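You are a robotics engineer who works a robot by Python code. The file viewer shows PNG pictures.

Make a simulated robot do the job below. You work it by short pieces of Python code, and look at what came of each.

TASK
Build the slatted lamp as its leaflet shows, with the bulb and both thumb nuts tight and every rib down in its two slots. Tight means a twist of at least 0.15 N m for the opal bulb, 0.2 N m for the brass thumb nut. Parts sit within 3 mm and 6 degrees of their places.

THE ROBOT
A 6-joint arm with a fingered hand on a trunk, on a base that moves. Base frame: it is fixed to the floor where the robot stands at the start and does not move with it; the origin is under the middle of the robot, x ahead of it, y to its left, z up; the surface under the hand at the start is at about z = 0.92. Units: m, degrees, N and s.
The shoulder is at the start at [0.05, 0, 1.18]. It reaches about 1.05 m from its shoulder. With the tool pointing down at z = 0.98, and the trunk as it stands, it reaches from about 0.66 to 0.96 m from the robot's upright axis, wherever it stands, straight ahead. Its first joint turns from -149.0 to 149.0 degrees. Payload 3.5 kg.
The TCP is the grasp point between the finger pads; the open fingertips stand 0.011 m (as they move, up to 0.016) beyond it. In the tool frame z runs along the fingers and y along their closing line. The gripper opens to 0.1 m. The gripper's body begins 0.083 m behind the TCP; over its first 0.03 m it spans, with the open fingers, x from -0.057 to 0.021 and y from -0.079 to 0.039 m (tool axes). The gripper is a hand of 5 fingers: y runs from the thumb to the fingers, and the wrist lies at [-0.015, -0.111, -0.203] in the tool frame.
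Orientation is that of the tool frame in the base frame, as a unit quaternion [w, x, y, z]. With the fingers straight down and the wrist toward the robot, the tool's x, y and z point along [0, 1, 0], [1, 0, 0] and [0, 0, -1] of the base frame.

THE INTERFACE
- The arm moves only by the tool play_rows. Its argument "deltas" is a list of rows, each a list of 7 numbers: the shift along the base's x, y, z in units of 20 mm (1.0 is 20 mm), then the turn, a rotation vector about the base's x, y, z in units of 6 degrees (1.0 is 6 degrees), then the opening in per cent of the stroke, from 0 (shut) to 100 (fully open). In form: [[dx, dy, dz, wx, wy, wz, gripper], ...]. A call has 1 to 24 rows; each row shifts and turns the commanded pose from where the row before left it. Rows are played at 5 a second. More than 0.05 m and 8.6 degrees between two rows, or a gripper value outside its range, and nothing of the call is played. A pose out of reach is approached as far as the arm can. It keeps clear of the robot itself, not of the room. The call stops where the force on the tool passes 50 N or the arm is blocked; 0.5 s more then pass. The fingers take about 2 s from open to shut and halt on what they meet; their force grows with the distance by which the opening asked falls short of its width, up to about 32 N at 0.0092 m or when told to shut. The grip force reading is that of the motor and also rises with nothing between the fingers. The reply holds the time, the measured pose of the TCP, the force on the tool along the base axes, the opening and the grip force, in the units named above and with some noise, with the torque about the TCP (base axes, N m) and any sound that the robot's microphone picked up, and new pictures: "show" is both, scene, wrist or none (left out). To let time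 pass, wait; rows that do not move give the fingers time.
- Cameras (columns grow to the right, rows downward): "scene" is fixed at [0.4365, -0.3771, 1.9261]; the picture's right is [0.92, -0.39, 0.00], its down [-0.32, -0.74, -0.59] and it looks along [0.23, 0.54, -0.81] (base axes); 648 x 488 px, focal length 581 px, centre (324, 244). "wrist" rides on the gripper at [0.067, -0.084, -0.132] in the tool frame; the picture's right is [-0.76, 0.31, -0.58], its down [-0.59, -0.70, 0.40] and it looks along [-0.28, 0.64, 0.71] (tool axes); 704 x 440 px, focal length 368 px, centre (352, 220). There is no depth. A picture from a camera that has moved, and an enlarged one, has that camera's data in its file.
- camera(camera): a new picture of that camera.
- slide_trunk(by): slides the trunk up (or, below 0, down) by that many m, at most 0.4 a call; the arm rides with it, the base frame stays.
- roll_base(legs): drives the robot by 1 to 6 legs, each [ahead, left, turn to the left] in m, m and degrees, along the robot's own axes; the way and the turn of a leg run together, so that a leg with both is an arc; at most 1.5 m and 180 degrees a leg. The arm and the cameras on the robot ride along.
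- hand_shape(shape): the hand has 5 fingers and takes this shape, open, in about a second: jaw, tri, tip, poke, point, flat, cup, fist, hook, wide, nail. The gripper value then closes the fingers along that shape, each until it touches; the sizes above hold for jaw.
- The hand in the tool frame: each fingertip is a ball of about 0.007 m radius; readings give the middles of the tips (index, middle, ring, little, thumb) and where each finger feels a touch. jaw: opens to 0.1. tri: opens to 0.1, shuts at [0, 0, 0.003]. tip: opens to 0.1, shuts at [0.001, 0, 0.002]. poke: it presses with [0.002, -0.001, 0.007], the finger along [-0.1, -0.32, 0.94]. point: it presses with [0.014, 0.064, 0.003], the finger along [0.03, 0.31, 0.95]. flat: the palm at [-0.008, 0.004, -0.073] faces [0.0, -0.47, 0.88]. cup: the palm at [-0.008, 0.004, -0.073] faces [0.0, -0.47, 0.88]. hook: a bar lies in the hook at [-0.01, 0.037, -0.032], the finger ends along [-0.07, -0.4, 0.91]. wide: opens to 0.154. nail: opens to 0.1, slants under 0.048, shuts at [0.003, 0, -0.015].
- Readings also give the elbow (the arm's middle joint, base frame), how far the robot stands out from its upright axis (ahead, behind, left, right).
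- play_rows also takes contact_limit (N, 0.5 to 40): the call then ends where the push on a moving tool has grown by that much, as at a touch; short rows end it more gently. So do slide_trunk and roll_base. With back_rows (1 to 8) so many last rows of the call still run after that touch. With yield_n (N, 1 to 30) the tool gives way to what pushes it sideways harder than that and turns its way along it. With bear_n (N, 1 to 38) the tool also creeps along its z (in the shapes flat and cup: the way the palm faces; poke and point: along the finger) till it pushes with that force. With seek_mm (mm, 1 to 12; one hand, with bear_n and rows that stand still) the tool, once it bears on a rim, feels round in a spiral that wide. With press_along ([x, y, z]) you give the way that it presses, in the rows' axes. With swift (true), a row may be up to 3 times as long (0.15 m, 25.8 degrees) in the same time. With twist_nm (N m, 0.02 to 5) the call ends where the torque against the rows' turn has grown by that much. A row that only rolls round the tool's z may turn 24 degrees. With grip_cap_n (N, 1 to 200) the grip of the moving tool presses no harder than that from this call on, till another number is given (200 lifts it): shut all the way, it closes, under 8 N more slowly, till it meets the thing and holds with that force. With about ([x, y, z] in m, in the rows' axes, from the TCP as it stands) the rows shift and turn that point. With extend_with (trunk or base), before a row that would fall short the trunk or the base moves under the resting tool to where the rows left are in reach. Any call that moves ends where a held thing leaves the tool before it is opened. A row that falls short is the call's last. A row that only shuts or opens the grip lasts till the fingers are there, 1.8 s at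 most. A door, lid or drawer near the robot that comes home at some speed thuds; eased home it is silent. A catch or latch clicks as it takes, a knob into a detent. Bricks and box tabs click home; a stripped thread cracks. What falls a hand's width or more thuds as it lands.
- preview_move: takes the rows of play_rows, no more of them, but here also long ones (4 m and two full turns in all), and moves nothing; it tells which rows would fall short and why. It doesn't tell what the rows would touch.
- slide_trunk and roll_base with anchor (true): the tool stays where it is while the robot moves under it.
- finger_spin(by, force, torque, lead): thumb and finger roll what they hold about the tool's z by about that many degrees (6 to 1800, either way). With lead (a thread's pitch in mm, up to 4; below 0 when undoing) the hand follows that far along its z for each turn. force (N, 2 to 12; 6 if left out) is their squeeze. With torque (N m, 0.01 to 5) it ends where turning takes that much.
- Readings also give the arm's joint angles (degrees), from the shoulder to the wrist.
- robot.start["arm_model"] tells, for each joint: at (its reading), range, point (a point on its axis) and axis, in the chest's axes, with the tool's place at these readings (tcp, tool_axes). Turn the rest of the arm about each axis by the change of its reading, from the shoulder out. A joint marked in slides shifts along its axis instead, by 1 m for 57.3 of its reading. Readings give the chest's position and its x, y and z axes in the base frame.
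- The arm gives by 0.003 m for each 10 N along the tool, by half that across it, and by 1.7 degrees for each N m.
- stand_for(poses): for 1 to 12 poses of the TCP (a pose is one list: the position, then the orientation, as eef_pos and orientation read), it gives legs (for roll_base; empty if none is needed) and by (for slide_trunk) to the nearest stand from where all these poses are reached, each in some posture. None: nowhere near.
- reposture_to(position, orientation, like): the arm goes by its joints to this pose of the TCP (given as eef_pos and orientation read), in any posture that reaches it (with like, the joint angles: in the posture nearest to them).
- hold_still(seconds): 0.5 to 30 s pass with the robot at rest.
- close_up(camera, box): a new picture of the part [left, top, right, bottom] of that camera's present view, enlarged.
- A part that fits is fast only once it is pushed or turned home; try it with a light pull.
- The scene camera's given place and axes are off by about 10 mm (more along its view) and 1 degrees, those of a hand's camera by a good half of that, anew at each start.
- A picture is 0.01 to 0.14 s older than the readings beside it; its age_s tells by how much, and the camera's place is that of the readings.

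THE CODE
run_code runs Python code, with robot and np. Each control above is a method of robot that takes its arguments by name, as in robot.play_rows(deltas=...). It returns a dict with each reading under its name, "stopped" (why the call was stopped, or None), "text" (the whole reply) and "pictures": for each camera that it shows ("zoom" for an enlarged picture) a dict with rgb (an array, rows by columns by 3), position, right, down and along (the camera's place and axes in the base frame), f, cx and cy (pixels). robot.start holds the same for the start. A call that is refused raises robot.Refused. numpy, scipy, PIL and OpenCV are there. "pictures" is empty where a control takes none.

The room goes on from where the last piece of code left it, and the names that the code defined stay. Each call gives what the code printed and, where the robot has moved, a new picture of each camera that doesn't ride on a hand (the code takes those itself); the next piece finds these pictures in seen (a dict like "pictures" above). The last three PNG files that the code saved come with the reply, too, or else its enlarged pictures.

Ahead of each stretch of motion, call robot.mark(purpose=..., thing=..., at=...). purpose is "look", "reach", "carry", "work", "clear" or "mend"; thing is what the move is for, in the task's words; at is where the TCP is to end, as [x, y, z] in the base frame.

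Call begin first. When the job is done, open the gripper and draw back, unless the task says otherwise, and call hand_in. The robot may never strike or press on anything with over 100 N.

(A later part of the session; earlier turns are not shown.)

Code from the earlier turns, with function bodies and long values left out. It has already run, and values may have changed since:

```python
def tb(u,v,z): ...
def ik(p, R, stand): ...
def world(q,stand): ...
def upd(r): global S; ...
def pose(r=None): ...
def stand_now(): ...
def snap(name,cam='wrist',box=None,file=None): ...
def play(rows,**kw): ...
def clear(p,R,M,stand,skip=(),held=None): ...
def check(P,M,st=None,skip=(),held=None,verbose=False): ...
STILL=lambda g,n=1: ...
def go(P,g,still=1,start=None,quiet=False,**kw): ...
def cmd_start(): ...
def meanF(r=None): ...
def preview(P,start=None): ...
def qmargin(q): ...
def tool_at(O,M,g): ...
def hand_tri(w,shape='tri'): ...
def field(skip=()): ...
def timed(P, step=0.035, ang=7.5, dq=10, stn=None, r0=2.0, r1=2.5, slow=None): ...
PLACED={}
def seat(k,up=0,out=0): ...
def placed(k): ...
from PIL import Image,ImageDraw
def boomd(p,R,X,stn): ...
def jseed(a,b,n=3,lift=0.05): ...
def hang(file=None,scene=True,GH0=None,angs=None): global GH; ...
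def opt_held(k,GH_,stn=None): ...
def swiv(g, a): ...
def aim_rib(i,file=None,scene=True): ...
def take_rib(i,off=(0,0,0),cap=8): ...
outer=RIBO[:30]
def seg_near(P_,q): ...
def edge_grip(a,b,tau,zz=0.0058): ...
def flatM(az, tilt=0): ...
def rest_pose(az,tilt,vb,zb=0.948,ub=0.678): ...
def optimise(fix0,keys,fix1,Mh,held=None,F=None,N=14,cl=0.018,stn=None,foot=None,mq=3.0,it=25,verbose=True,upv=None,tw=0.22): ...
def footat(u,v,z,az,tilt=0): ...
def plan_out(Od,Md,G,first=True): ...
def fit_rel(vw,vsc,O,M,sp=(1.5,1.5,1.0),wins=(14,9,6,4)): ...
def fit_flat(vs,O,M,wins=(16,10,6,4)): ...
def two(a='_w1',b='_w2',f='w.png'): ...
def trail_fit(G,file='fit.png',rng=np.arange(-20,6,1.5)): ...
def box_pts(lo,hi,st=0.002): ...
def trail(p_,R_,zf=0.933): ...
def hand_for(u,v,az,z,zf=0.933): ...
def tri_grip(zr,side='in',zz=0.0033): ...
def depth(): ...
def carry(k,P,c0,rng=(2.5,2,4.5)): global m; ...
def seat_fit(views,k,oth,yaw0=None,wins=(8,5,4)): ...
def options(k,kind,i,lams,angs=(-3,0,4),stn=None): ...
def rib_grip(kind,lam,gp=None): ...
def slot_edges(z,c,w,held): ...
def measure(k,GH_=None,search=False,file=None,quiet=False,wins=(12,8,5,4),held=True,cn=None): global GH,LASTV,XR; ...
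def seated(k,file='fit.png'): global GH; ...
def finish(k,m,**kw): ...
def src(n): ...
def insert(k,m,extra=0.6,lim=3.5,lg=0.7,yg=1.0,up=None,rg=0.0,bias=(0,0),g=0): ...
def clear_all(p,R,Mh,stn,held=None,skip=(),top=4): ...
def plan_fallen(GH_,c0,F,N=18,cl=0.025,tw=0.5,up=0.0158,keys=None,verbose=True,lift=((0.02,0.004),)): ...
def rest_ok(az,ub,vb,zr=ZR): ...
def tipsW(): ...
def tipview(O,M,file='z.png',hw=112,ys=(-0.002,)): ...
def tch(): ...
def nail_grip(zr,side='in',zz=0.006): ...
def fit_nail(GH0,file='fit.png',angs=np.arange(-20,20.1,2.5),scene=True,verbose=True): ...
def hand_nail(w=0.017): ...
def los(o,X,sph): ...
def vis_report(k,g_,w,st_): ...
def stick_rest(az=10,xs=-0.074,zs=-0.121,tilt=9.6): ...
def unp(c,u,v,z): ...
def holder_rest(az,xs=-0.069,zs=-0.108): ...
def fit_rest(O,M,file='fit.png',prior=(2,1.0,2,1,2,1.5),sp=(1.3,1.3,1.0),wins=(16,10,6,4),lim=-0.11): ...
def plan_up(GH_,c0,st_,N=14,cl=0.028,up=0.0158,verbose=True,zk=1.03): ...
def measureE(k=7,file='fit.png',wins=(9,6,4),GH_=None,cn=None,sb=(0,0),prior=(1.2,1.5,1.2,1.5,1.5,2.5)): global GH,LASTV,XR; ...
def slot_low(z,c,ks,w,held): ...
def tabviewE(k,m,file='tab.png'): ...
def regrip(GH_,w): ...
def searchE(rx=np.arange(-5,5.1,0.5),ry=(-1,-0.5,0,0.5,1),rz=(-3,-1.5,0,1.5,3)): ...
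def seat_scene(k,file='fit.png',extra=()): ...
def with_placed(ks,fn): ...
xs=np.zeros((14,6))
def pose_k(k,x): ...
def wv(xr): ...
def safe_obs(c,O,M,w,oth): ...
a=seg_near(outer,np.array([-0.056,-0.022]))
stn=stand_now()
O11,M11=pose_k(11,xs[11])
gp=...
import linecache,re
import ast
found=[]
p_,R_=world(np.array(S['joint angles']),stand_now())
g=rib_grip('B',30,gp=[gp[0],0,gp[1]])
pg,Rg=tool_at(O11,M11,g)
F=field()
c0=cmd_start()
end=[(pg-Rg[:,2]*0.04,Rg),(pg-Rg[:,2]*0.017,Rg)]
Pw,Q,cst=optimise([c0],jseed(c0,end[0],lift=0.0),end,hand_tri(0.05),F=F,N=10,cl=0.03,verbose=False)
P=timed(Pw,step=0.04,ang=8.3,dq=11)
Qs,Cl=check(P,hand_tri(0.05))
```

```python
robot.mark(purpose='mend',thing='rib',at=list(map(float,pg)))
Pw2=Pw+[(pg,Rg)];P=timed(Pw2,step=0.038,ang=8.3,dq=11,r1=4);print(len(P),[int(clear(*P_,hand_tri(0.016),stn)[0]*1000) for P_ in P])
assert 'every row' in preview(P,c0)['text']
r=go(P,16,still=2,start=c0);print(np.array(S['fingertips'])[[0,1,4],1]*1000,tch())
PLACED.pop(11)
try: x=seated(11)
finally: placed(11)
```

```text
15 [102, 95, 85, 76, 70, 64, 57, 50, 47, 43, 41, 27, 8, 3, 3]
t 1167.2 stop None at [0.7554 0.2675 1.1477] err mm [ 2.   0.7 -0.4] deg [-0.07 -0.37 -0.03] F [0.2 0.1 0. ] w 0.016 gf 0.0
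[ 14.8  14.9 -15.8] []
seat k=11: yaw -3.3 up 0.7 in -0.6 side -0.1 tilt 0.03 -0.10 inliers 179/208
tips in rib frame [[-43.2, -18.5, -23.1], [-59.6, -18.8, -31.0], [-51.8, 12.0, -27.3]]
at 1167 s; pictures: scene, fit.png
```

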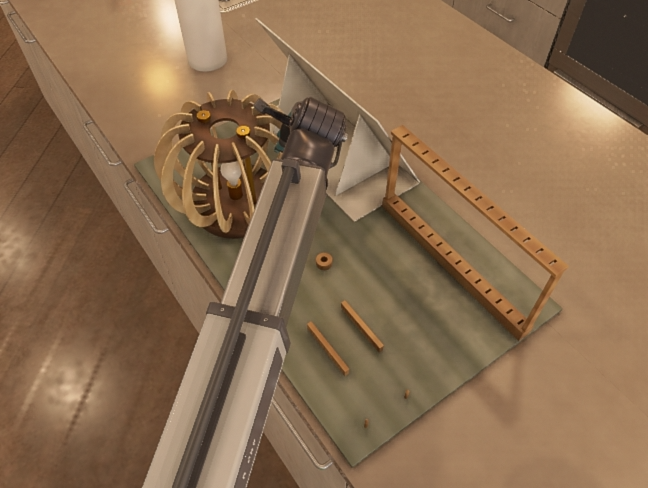

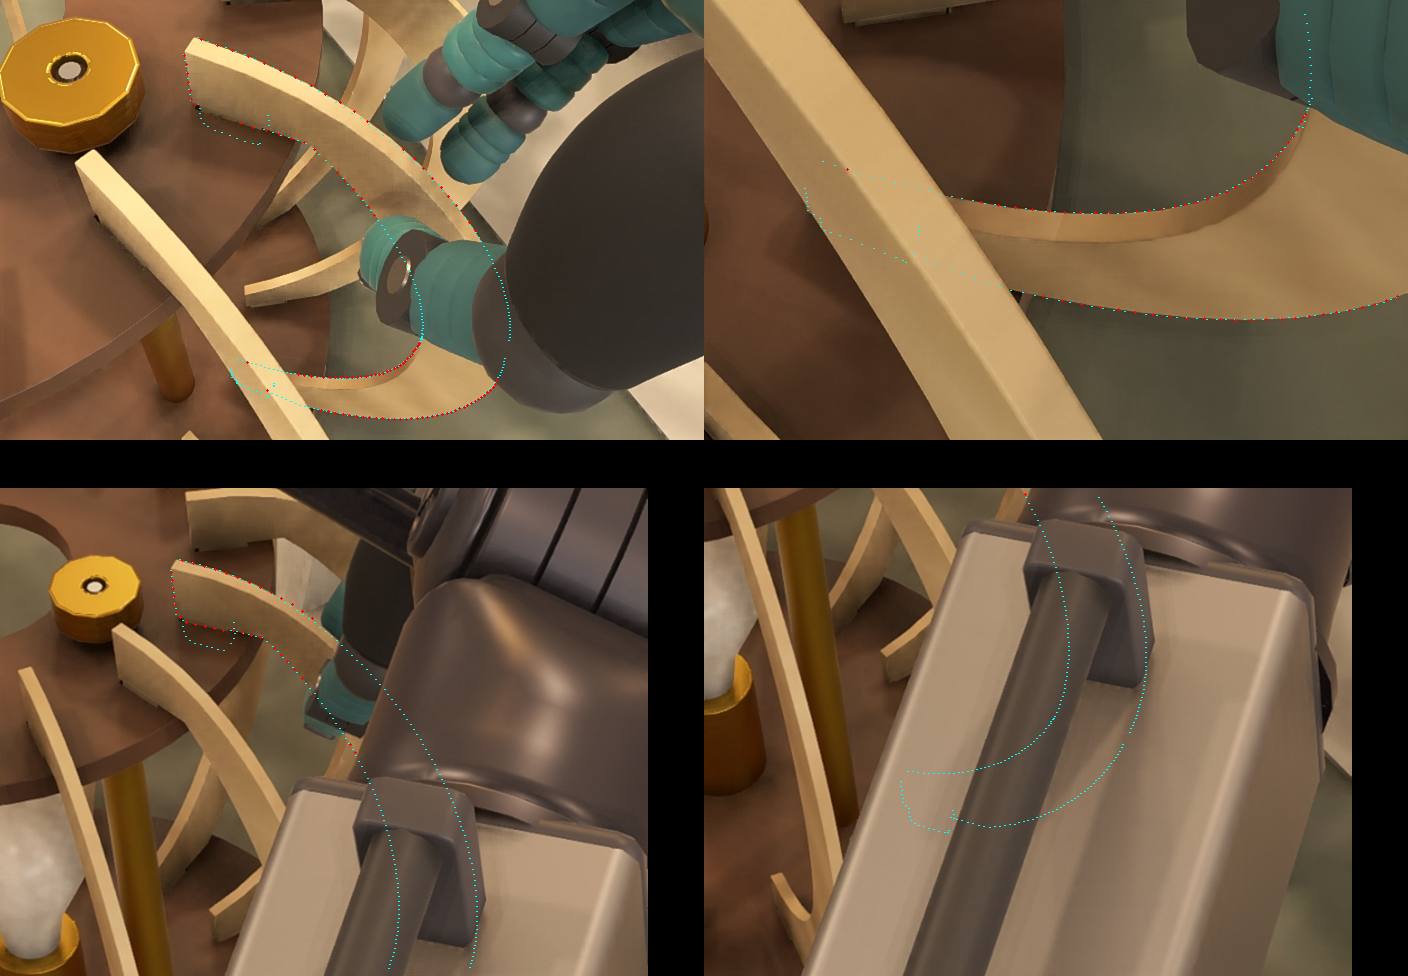

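```python
Os,Ms=seat(11);d=-Ms[:,1]*0.0046
robot.mark(purpose='work',thing='rib',at=list(map(float,pose()[0]+d)))
r=play([list(map(float,np.r_[d*f/0.02,0,0,0,16])) for f in (0.5,0.33,0.17)]+STILL(16,2));print(meanF(),tch())
PLACED.pop(11)
try: x=seated(11)
finally: placed(11)
```

```text
[-0.3033 -0.0777  0.02  ] []
seat k=11: yaw -3.4 up 1.2 in -0.5 side 0.2 tilt 0.11 -0.28 inliers 188/230
tips in rib frame [[-42.6, -22.0, -23.3], [-59.1, -22.2, -31.2], [-51.2, 8.6, -27.5]]
at 1168 s; pictures: scene, fit.png
```

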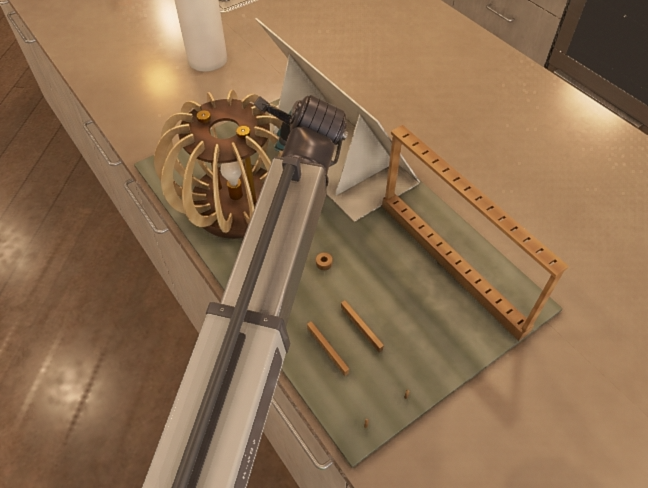

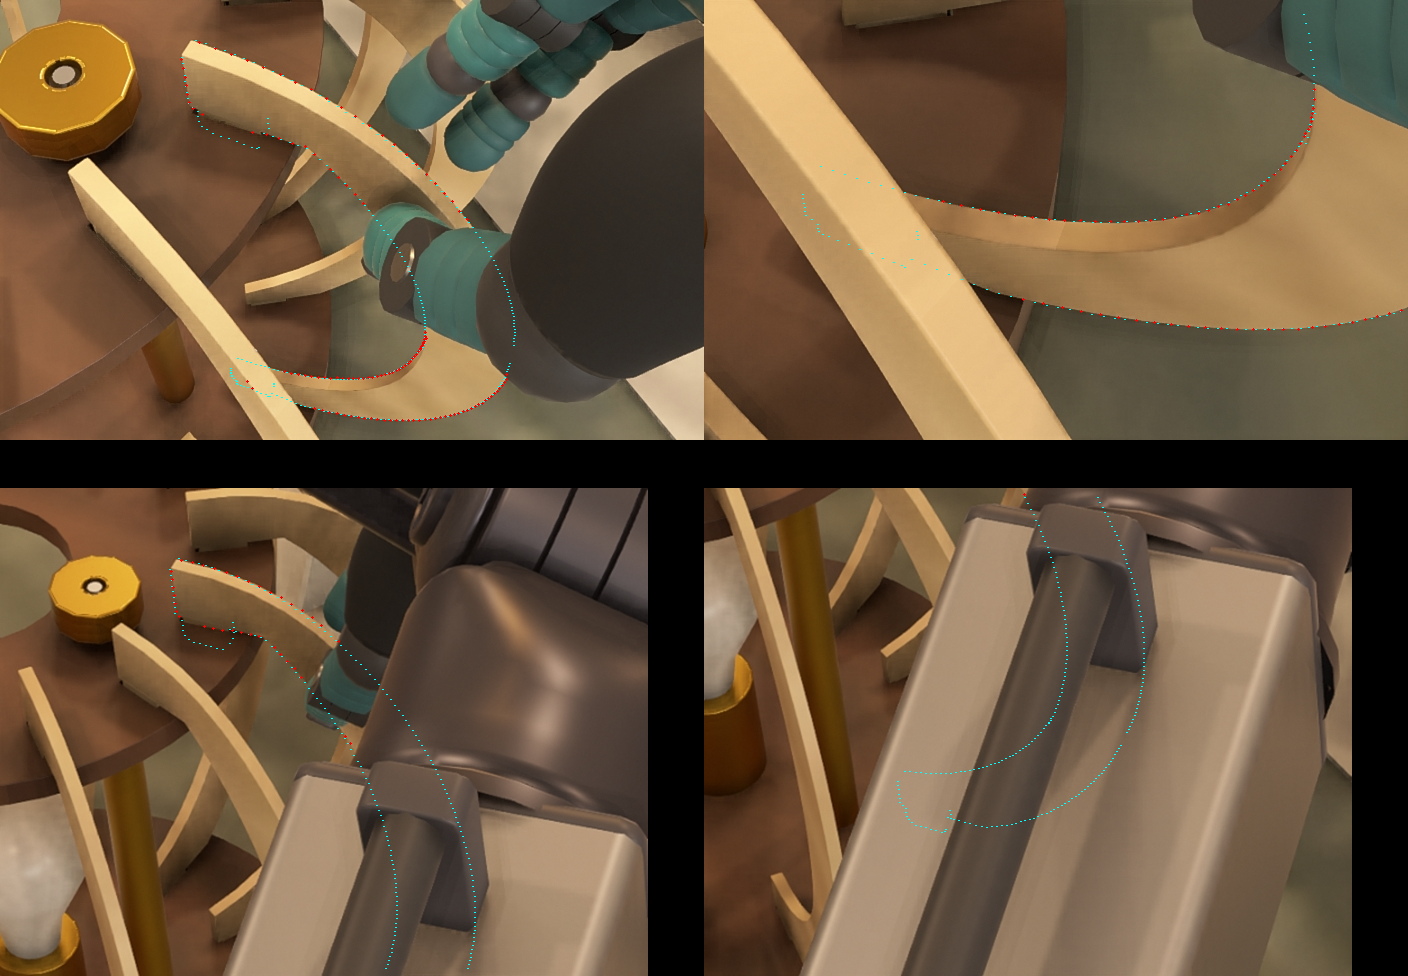

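```python
d=-Ms[:,1]*0.0026
r=play([list(map(float,np.r_[d*f/0.02,0,0,0,16])) for f in (0.6,0.4)]+STILL(16,2));print(meanF(),tch())
PLACED.pop(11)
try: x=seated(11)
finally: placed(11)
```

```text
[ 0.0542 -0.1754 -0.52  ] []
seat k=11: yaw -0.4 up 1.0 in -0.8 side -0.4 tilt 0.31 -0.21 inliers 193/237
tips in rib frame [[-43.8, -18.9, -24.3], [-60.3, -18.4, -32.2], [-50.9, 12.0, -28.5]]
at 1169 s; pictures: scene, fit.png
```

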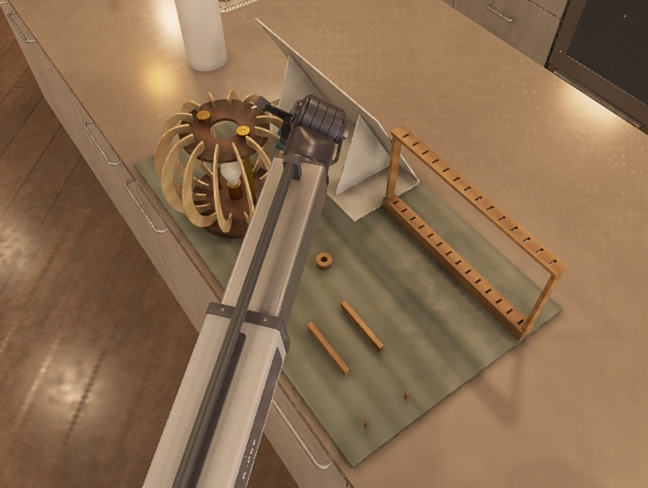

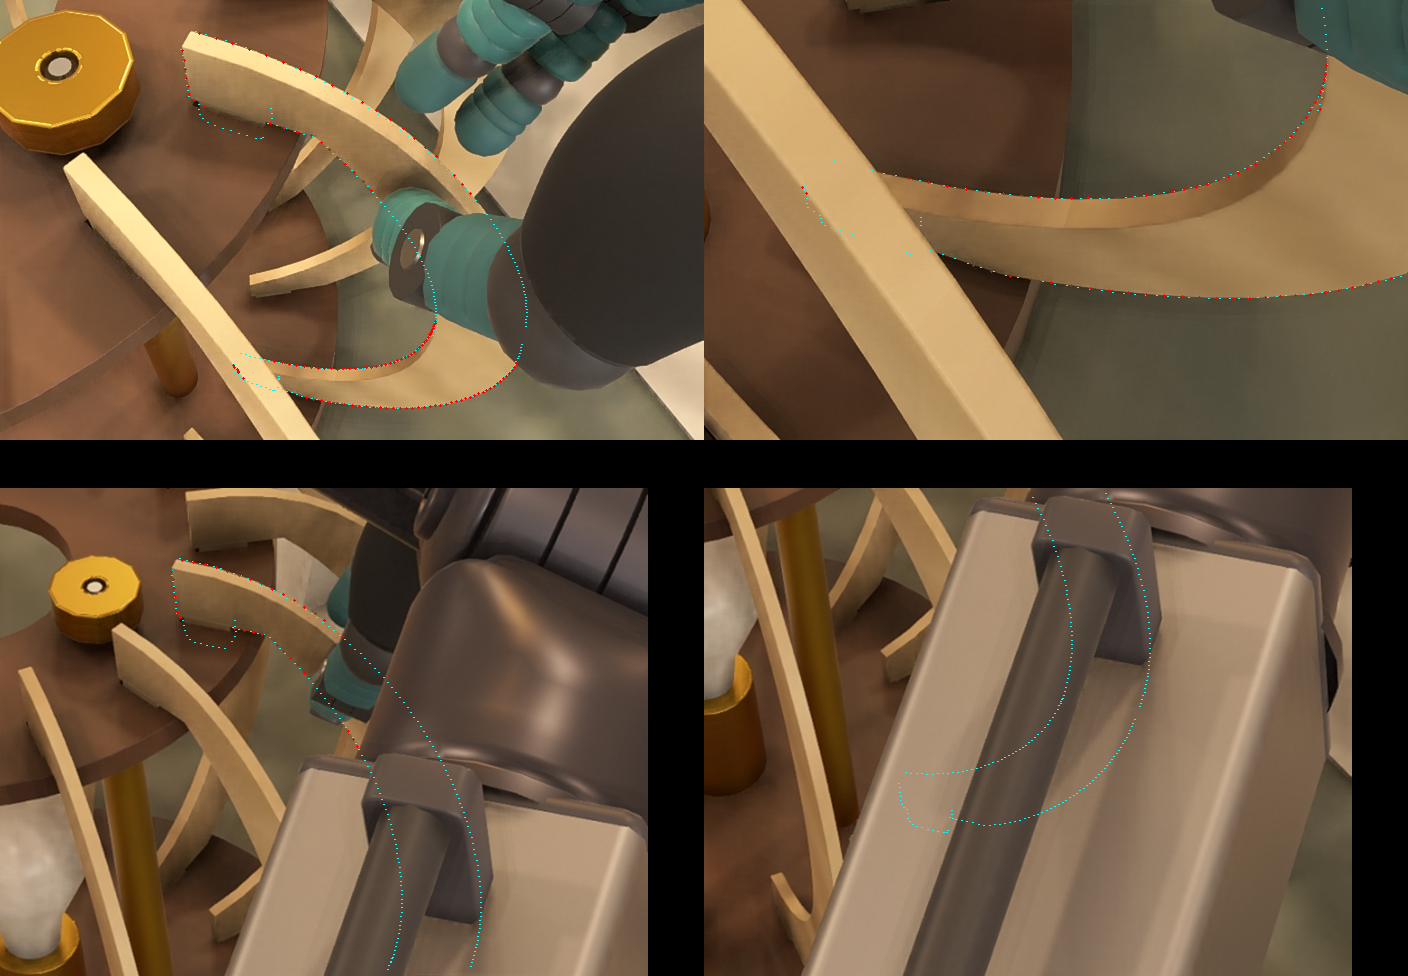

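```python
c0=cmd_start();p,R=c0;back=-R[:,2];s_=Ms[:,1]*0.005
K=[c0,(p+s_*0.8+back*0.004,R),(p+s_+back*0.018,R),(p+s_+back*0.045,R),(p+tb(0.035,-0.08,0.085),R),(p+tb(0.04,-0.19,0.115),R)]
P=[(p+s_*0.7+back*0.002,R)]+timed(K[1:],step=0.035,r0=2);Qs,Cl=check(P,hand_tri(0.016));print([int(c[0]*1000) for c in Cl],[int(clear(*P_,hand_tri(0.1),stand_now())[0]*1000) for P_ in P],[round(qmargin(q)) for q in Qs])
assert 'every row' in preview(P,c0)['text'] and min(c[0] for c in Cl[2:])>0.004
robot.mark(purpose='clear',thing='rib',at=list(map(float,P[-1][0])))
r=go(P,[16]*5+[100]*(len(P)-5),still=2,start=c0);print(r['width'])
for k in (4,5,6,7,8,9,10,11,12): x=seat_scene(k,file='fit.png' if k==11 else None)
a=snap('_s',cam='scene',box=[130,75,340,233+10]);Image.fromarray(np.asarray(a['rgb'])).resize((1296,976)).save('z.png')
```

```text
n 10 qmin [-24.4  99.   10.2  24.2 -75.8   0.2] qmax [ -8.5 109.7  12.6  31.8 -59.1   9.5] dq 2.7 clear (0.0046, 'L11', 't2') at 0
[4, 6, 26, 58, 75, 81, 89, 104, 116, 120] [-2, 7, 31, 61, 57, 62, 67, 78, 89, 93] [27, 27, 26, 26, 26, 28, 30, 29, 28, 28]
t 1171.8 stop None at [0.7978 0.0809 1.2632] err mm [-1.1 -0.2  0.4] deg [-0.02  0.02 -0.1 ] F [-0.3 -0.9 -0.3] w 0.0986 gf 0.1
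0.0986
seat k=4: yaw -0.0 up 0.2 in -0.4 side -0.0 tilt 0.31 -0.19 inliers 106/122
seat k=5: yaw -0.3 up 0.3 in -0.2 side -0.0 tilt 0.08 -0.09 inliers 95/147
seat k=6: yaw -0.5 up 0.5 in -0.2 side -0.0 tilt 0.03 -0.17 inliers 169/210
seat k=7: yaw -0.8 up 0.5 in -0.2 side 0.1 tilt 0.00 -0.13 inliers 210/245
seat k=8: yaw 0.2 up 0.5 in 0.0 side -0.3 tilt 0.12 -0.03 inliers 245/290
seat k=9: yaw 1.0 up 0.7 in -0.0 side -0.1 tilt 0.05 0.01 inliers 257/274
seat k=10: yaw -0.0 up 0.9 in -0.3 side -0.1 tilt 0.02 -0.09 inliers 222/256
seat k=11: yaw -0.4 up 1.1 in -0.8 side 0.0 tilt 0.29 -0.20 inliers 155/193
seat k=12: yaw 1.2 up 1.0 in -0.4 side 0.1 tilt -0.08 -0.05 inliers 134/177
at 1172 s; pictures: scene, fit.png, z.png
```

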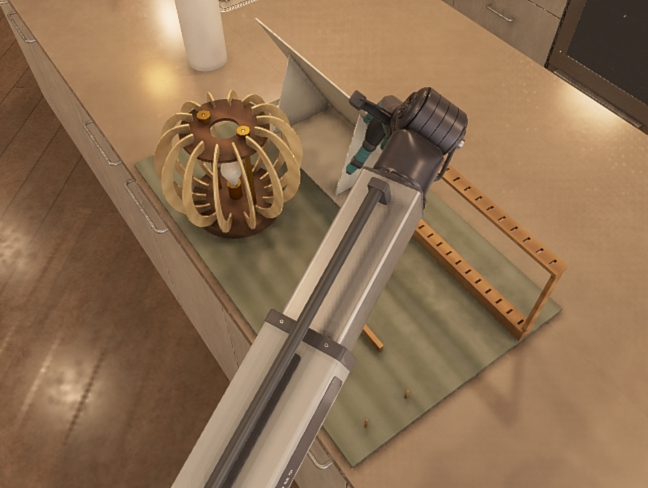

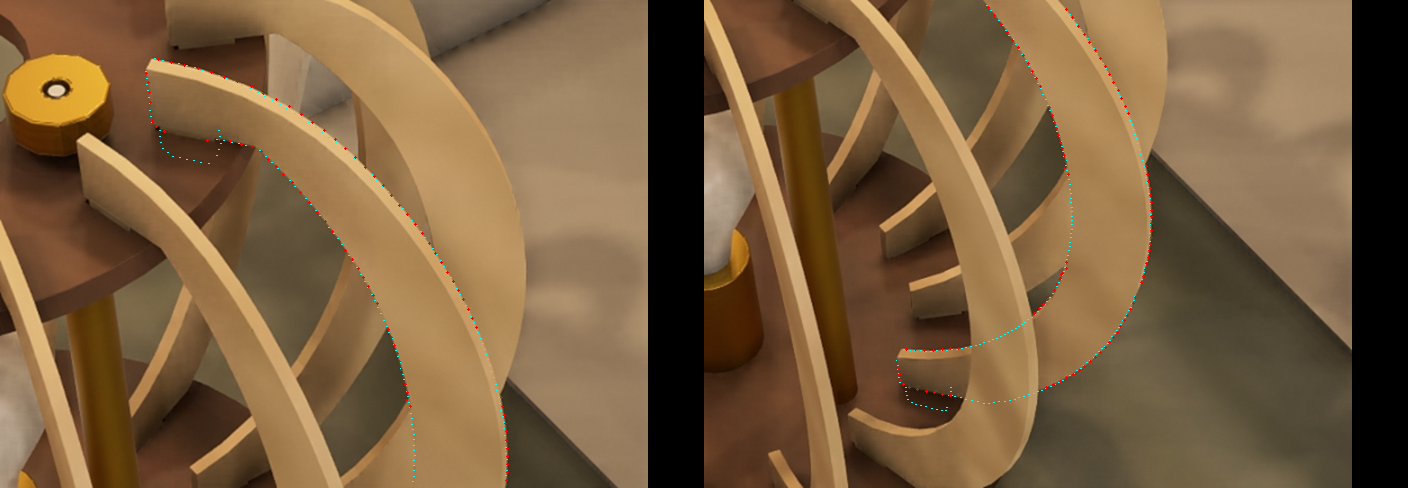

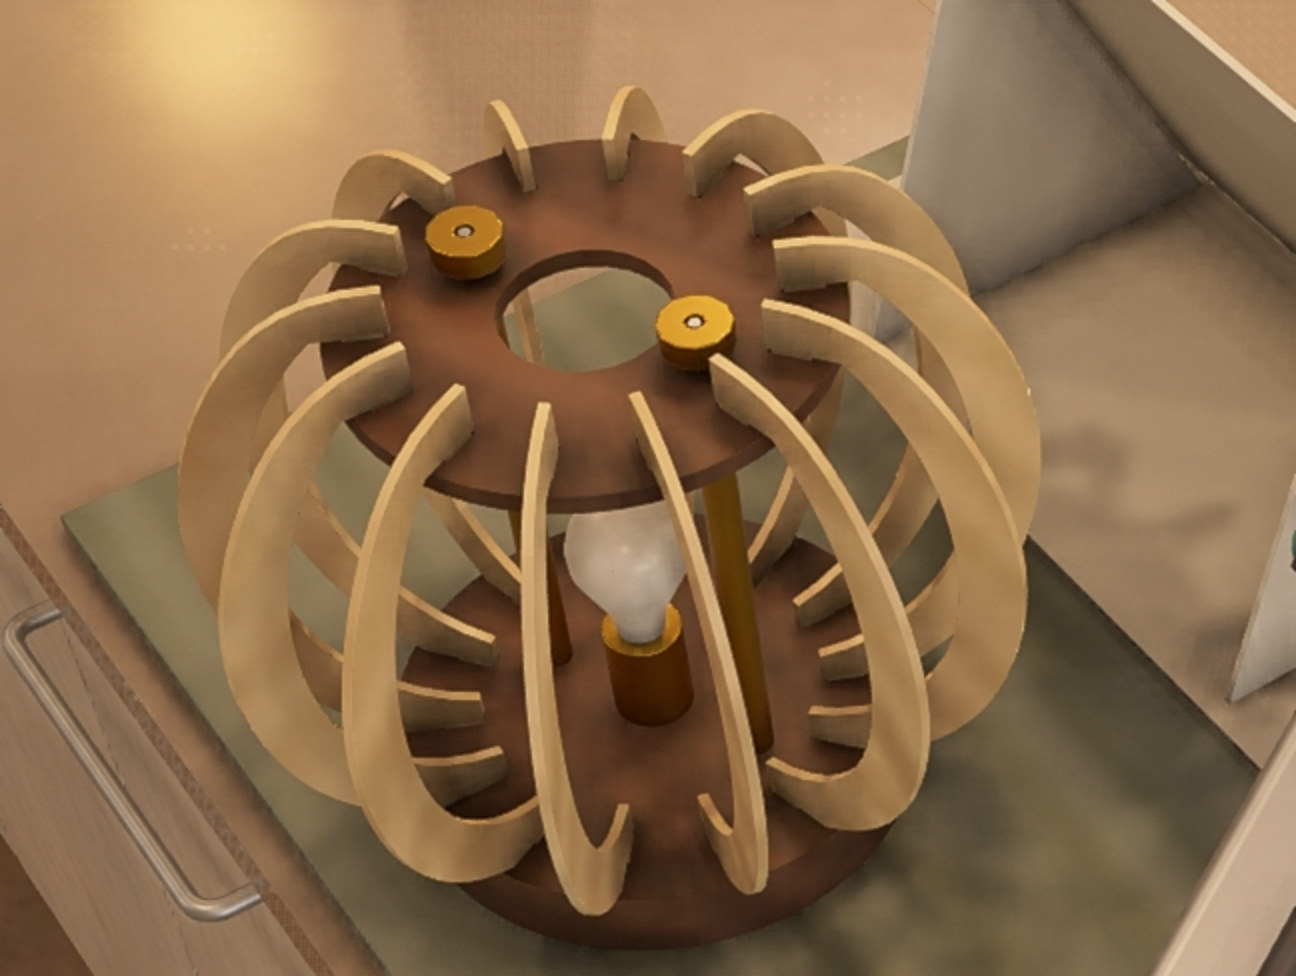

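```python
from PIL import Image
r = robot.camera(camera="scene")
p = r["pictures"]["scene"]
Image.fromarray(p["rgb"]).save("/tmp/final_scene.png")
print(r["text"][:1500])
r2 = robot.camera(camera="wrist")
Image.fromarray(r2["pictures"]["wrist"]["rgb"]).save("/tmp/final_wrist.png")
```

```text
taken
at 1172 s; pictures: final_scene.png, final_wrist.png
```

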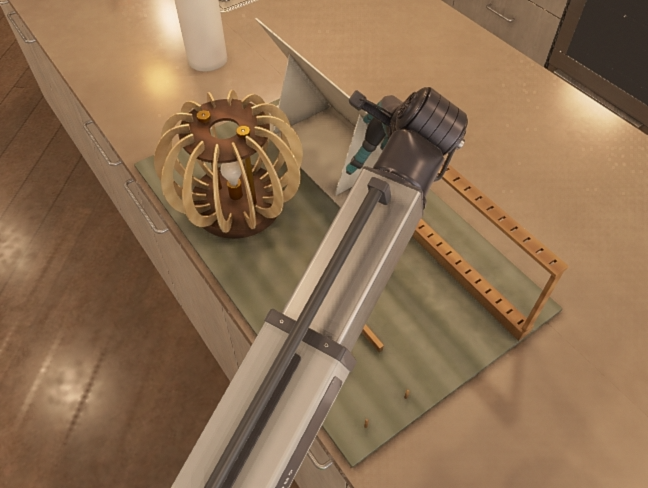

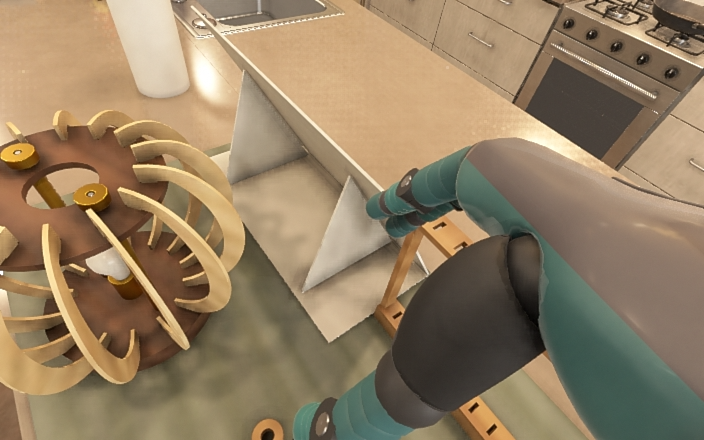

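Request:
hand_in()

```text
Handed in.
```

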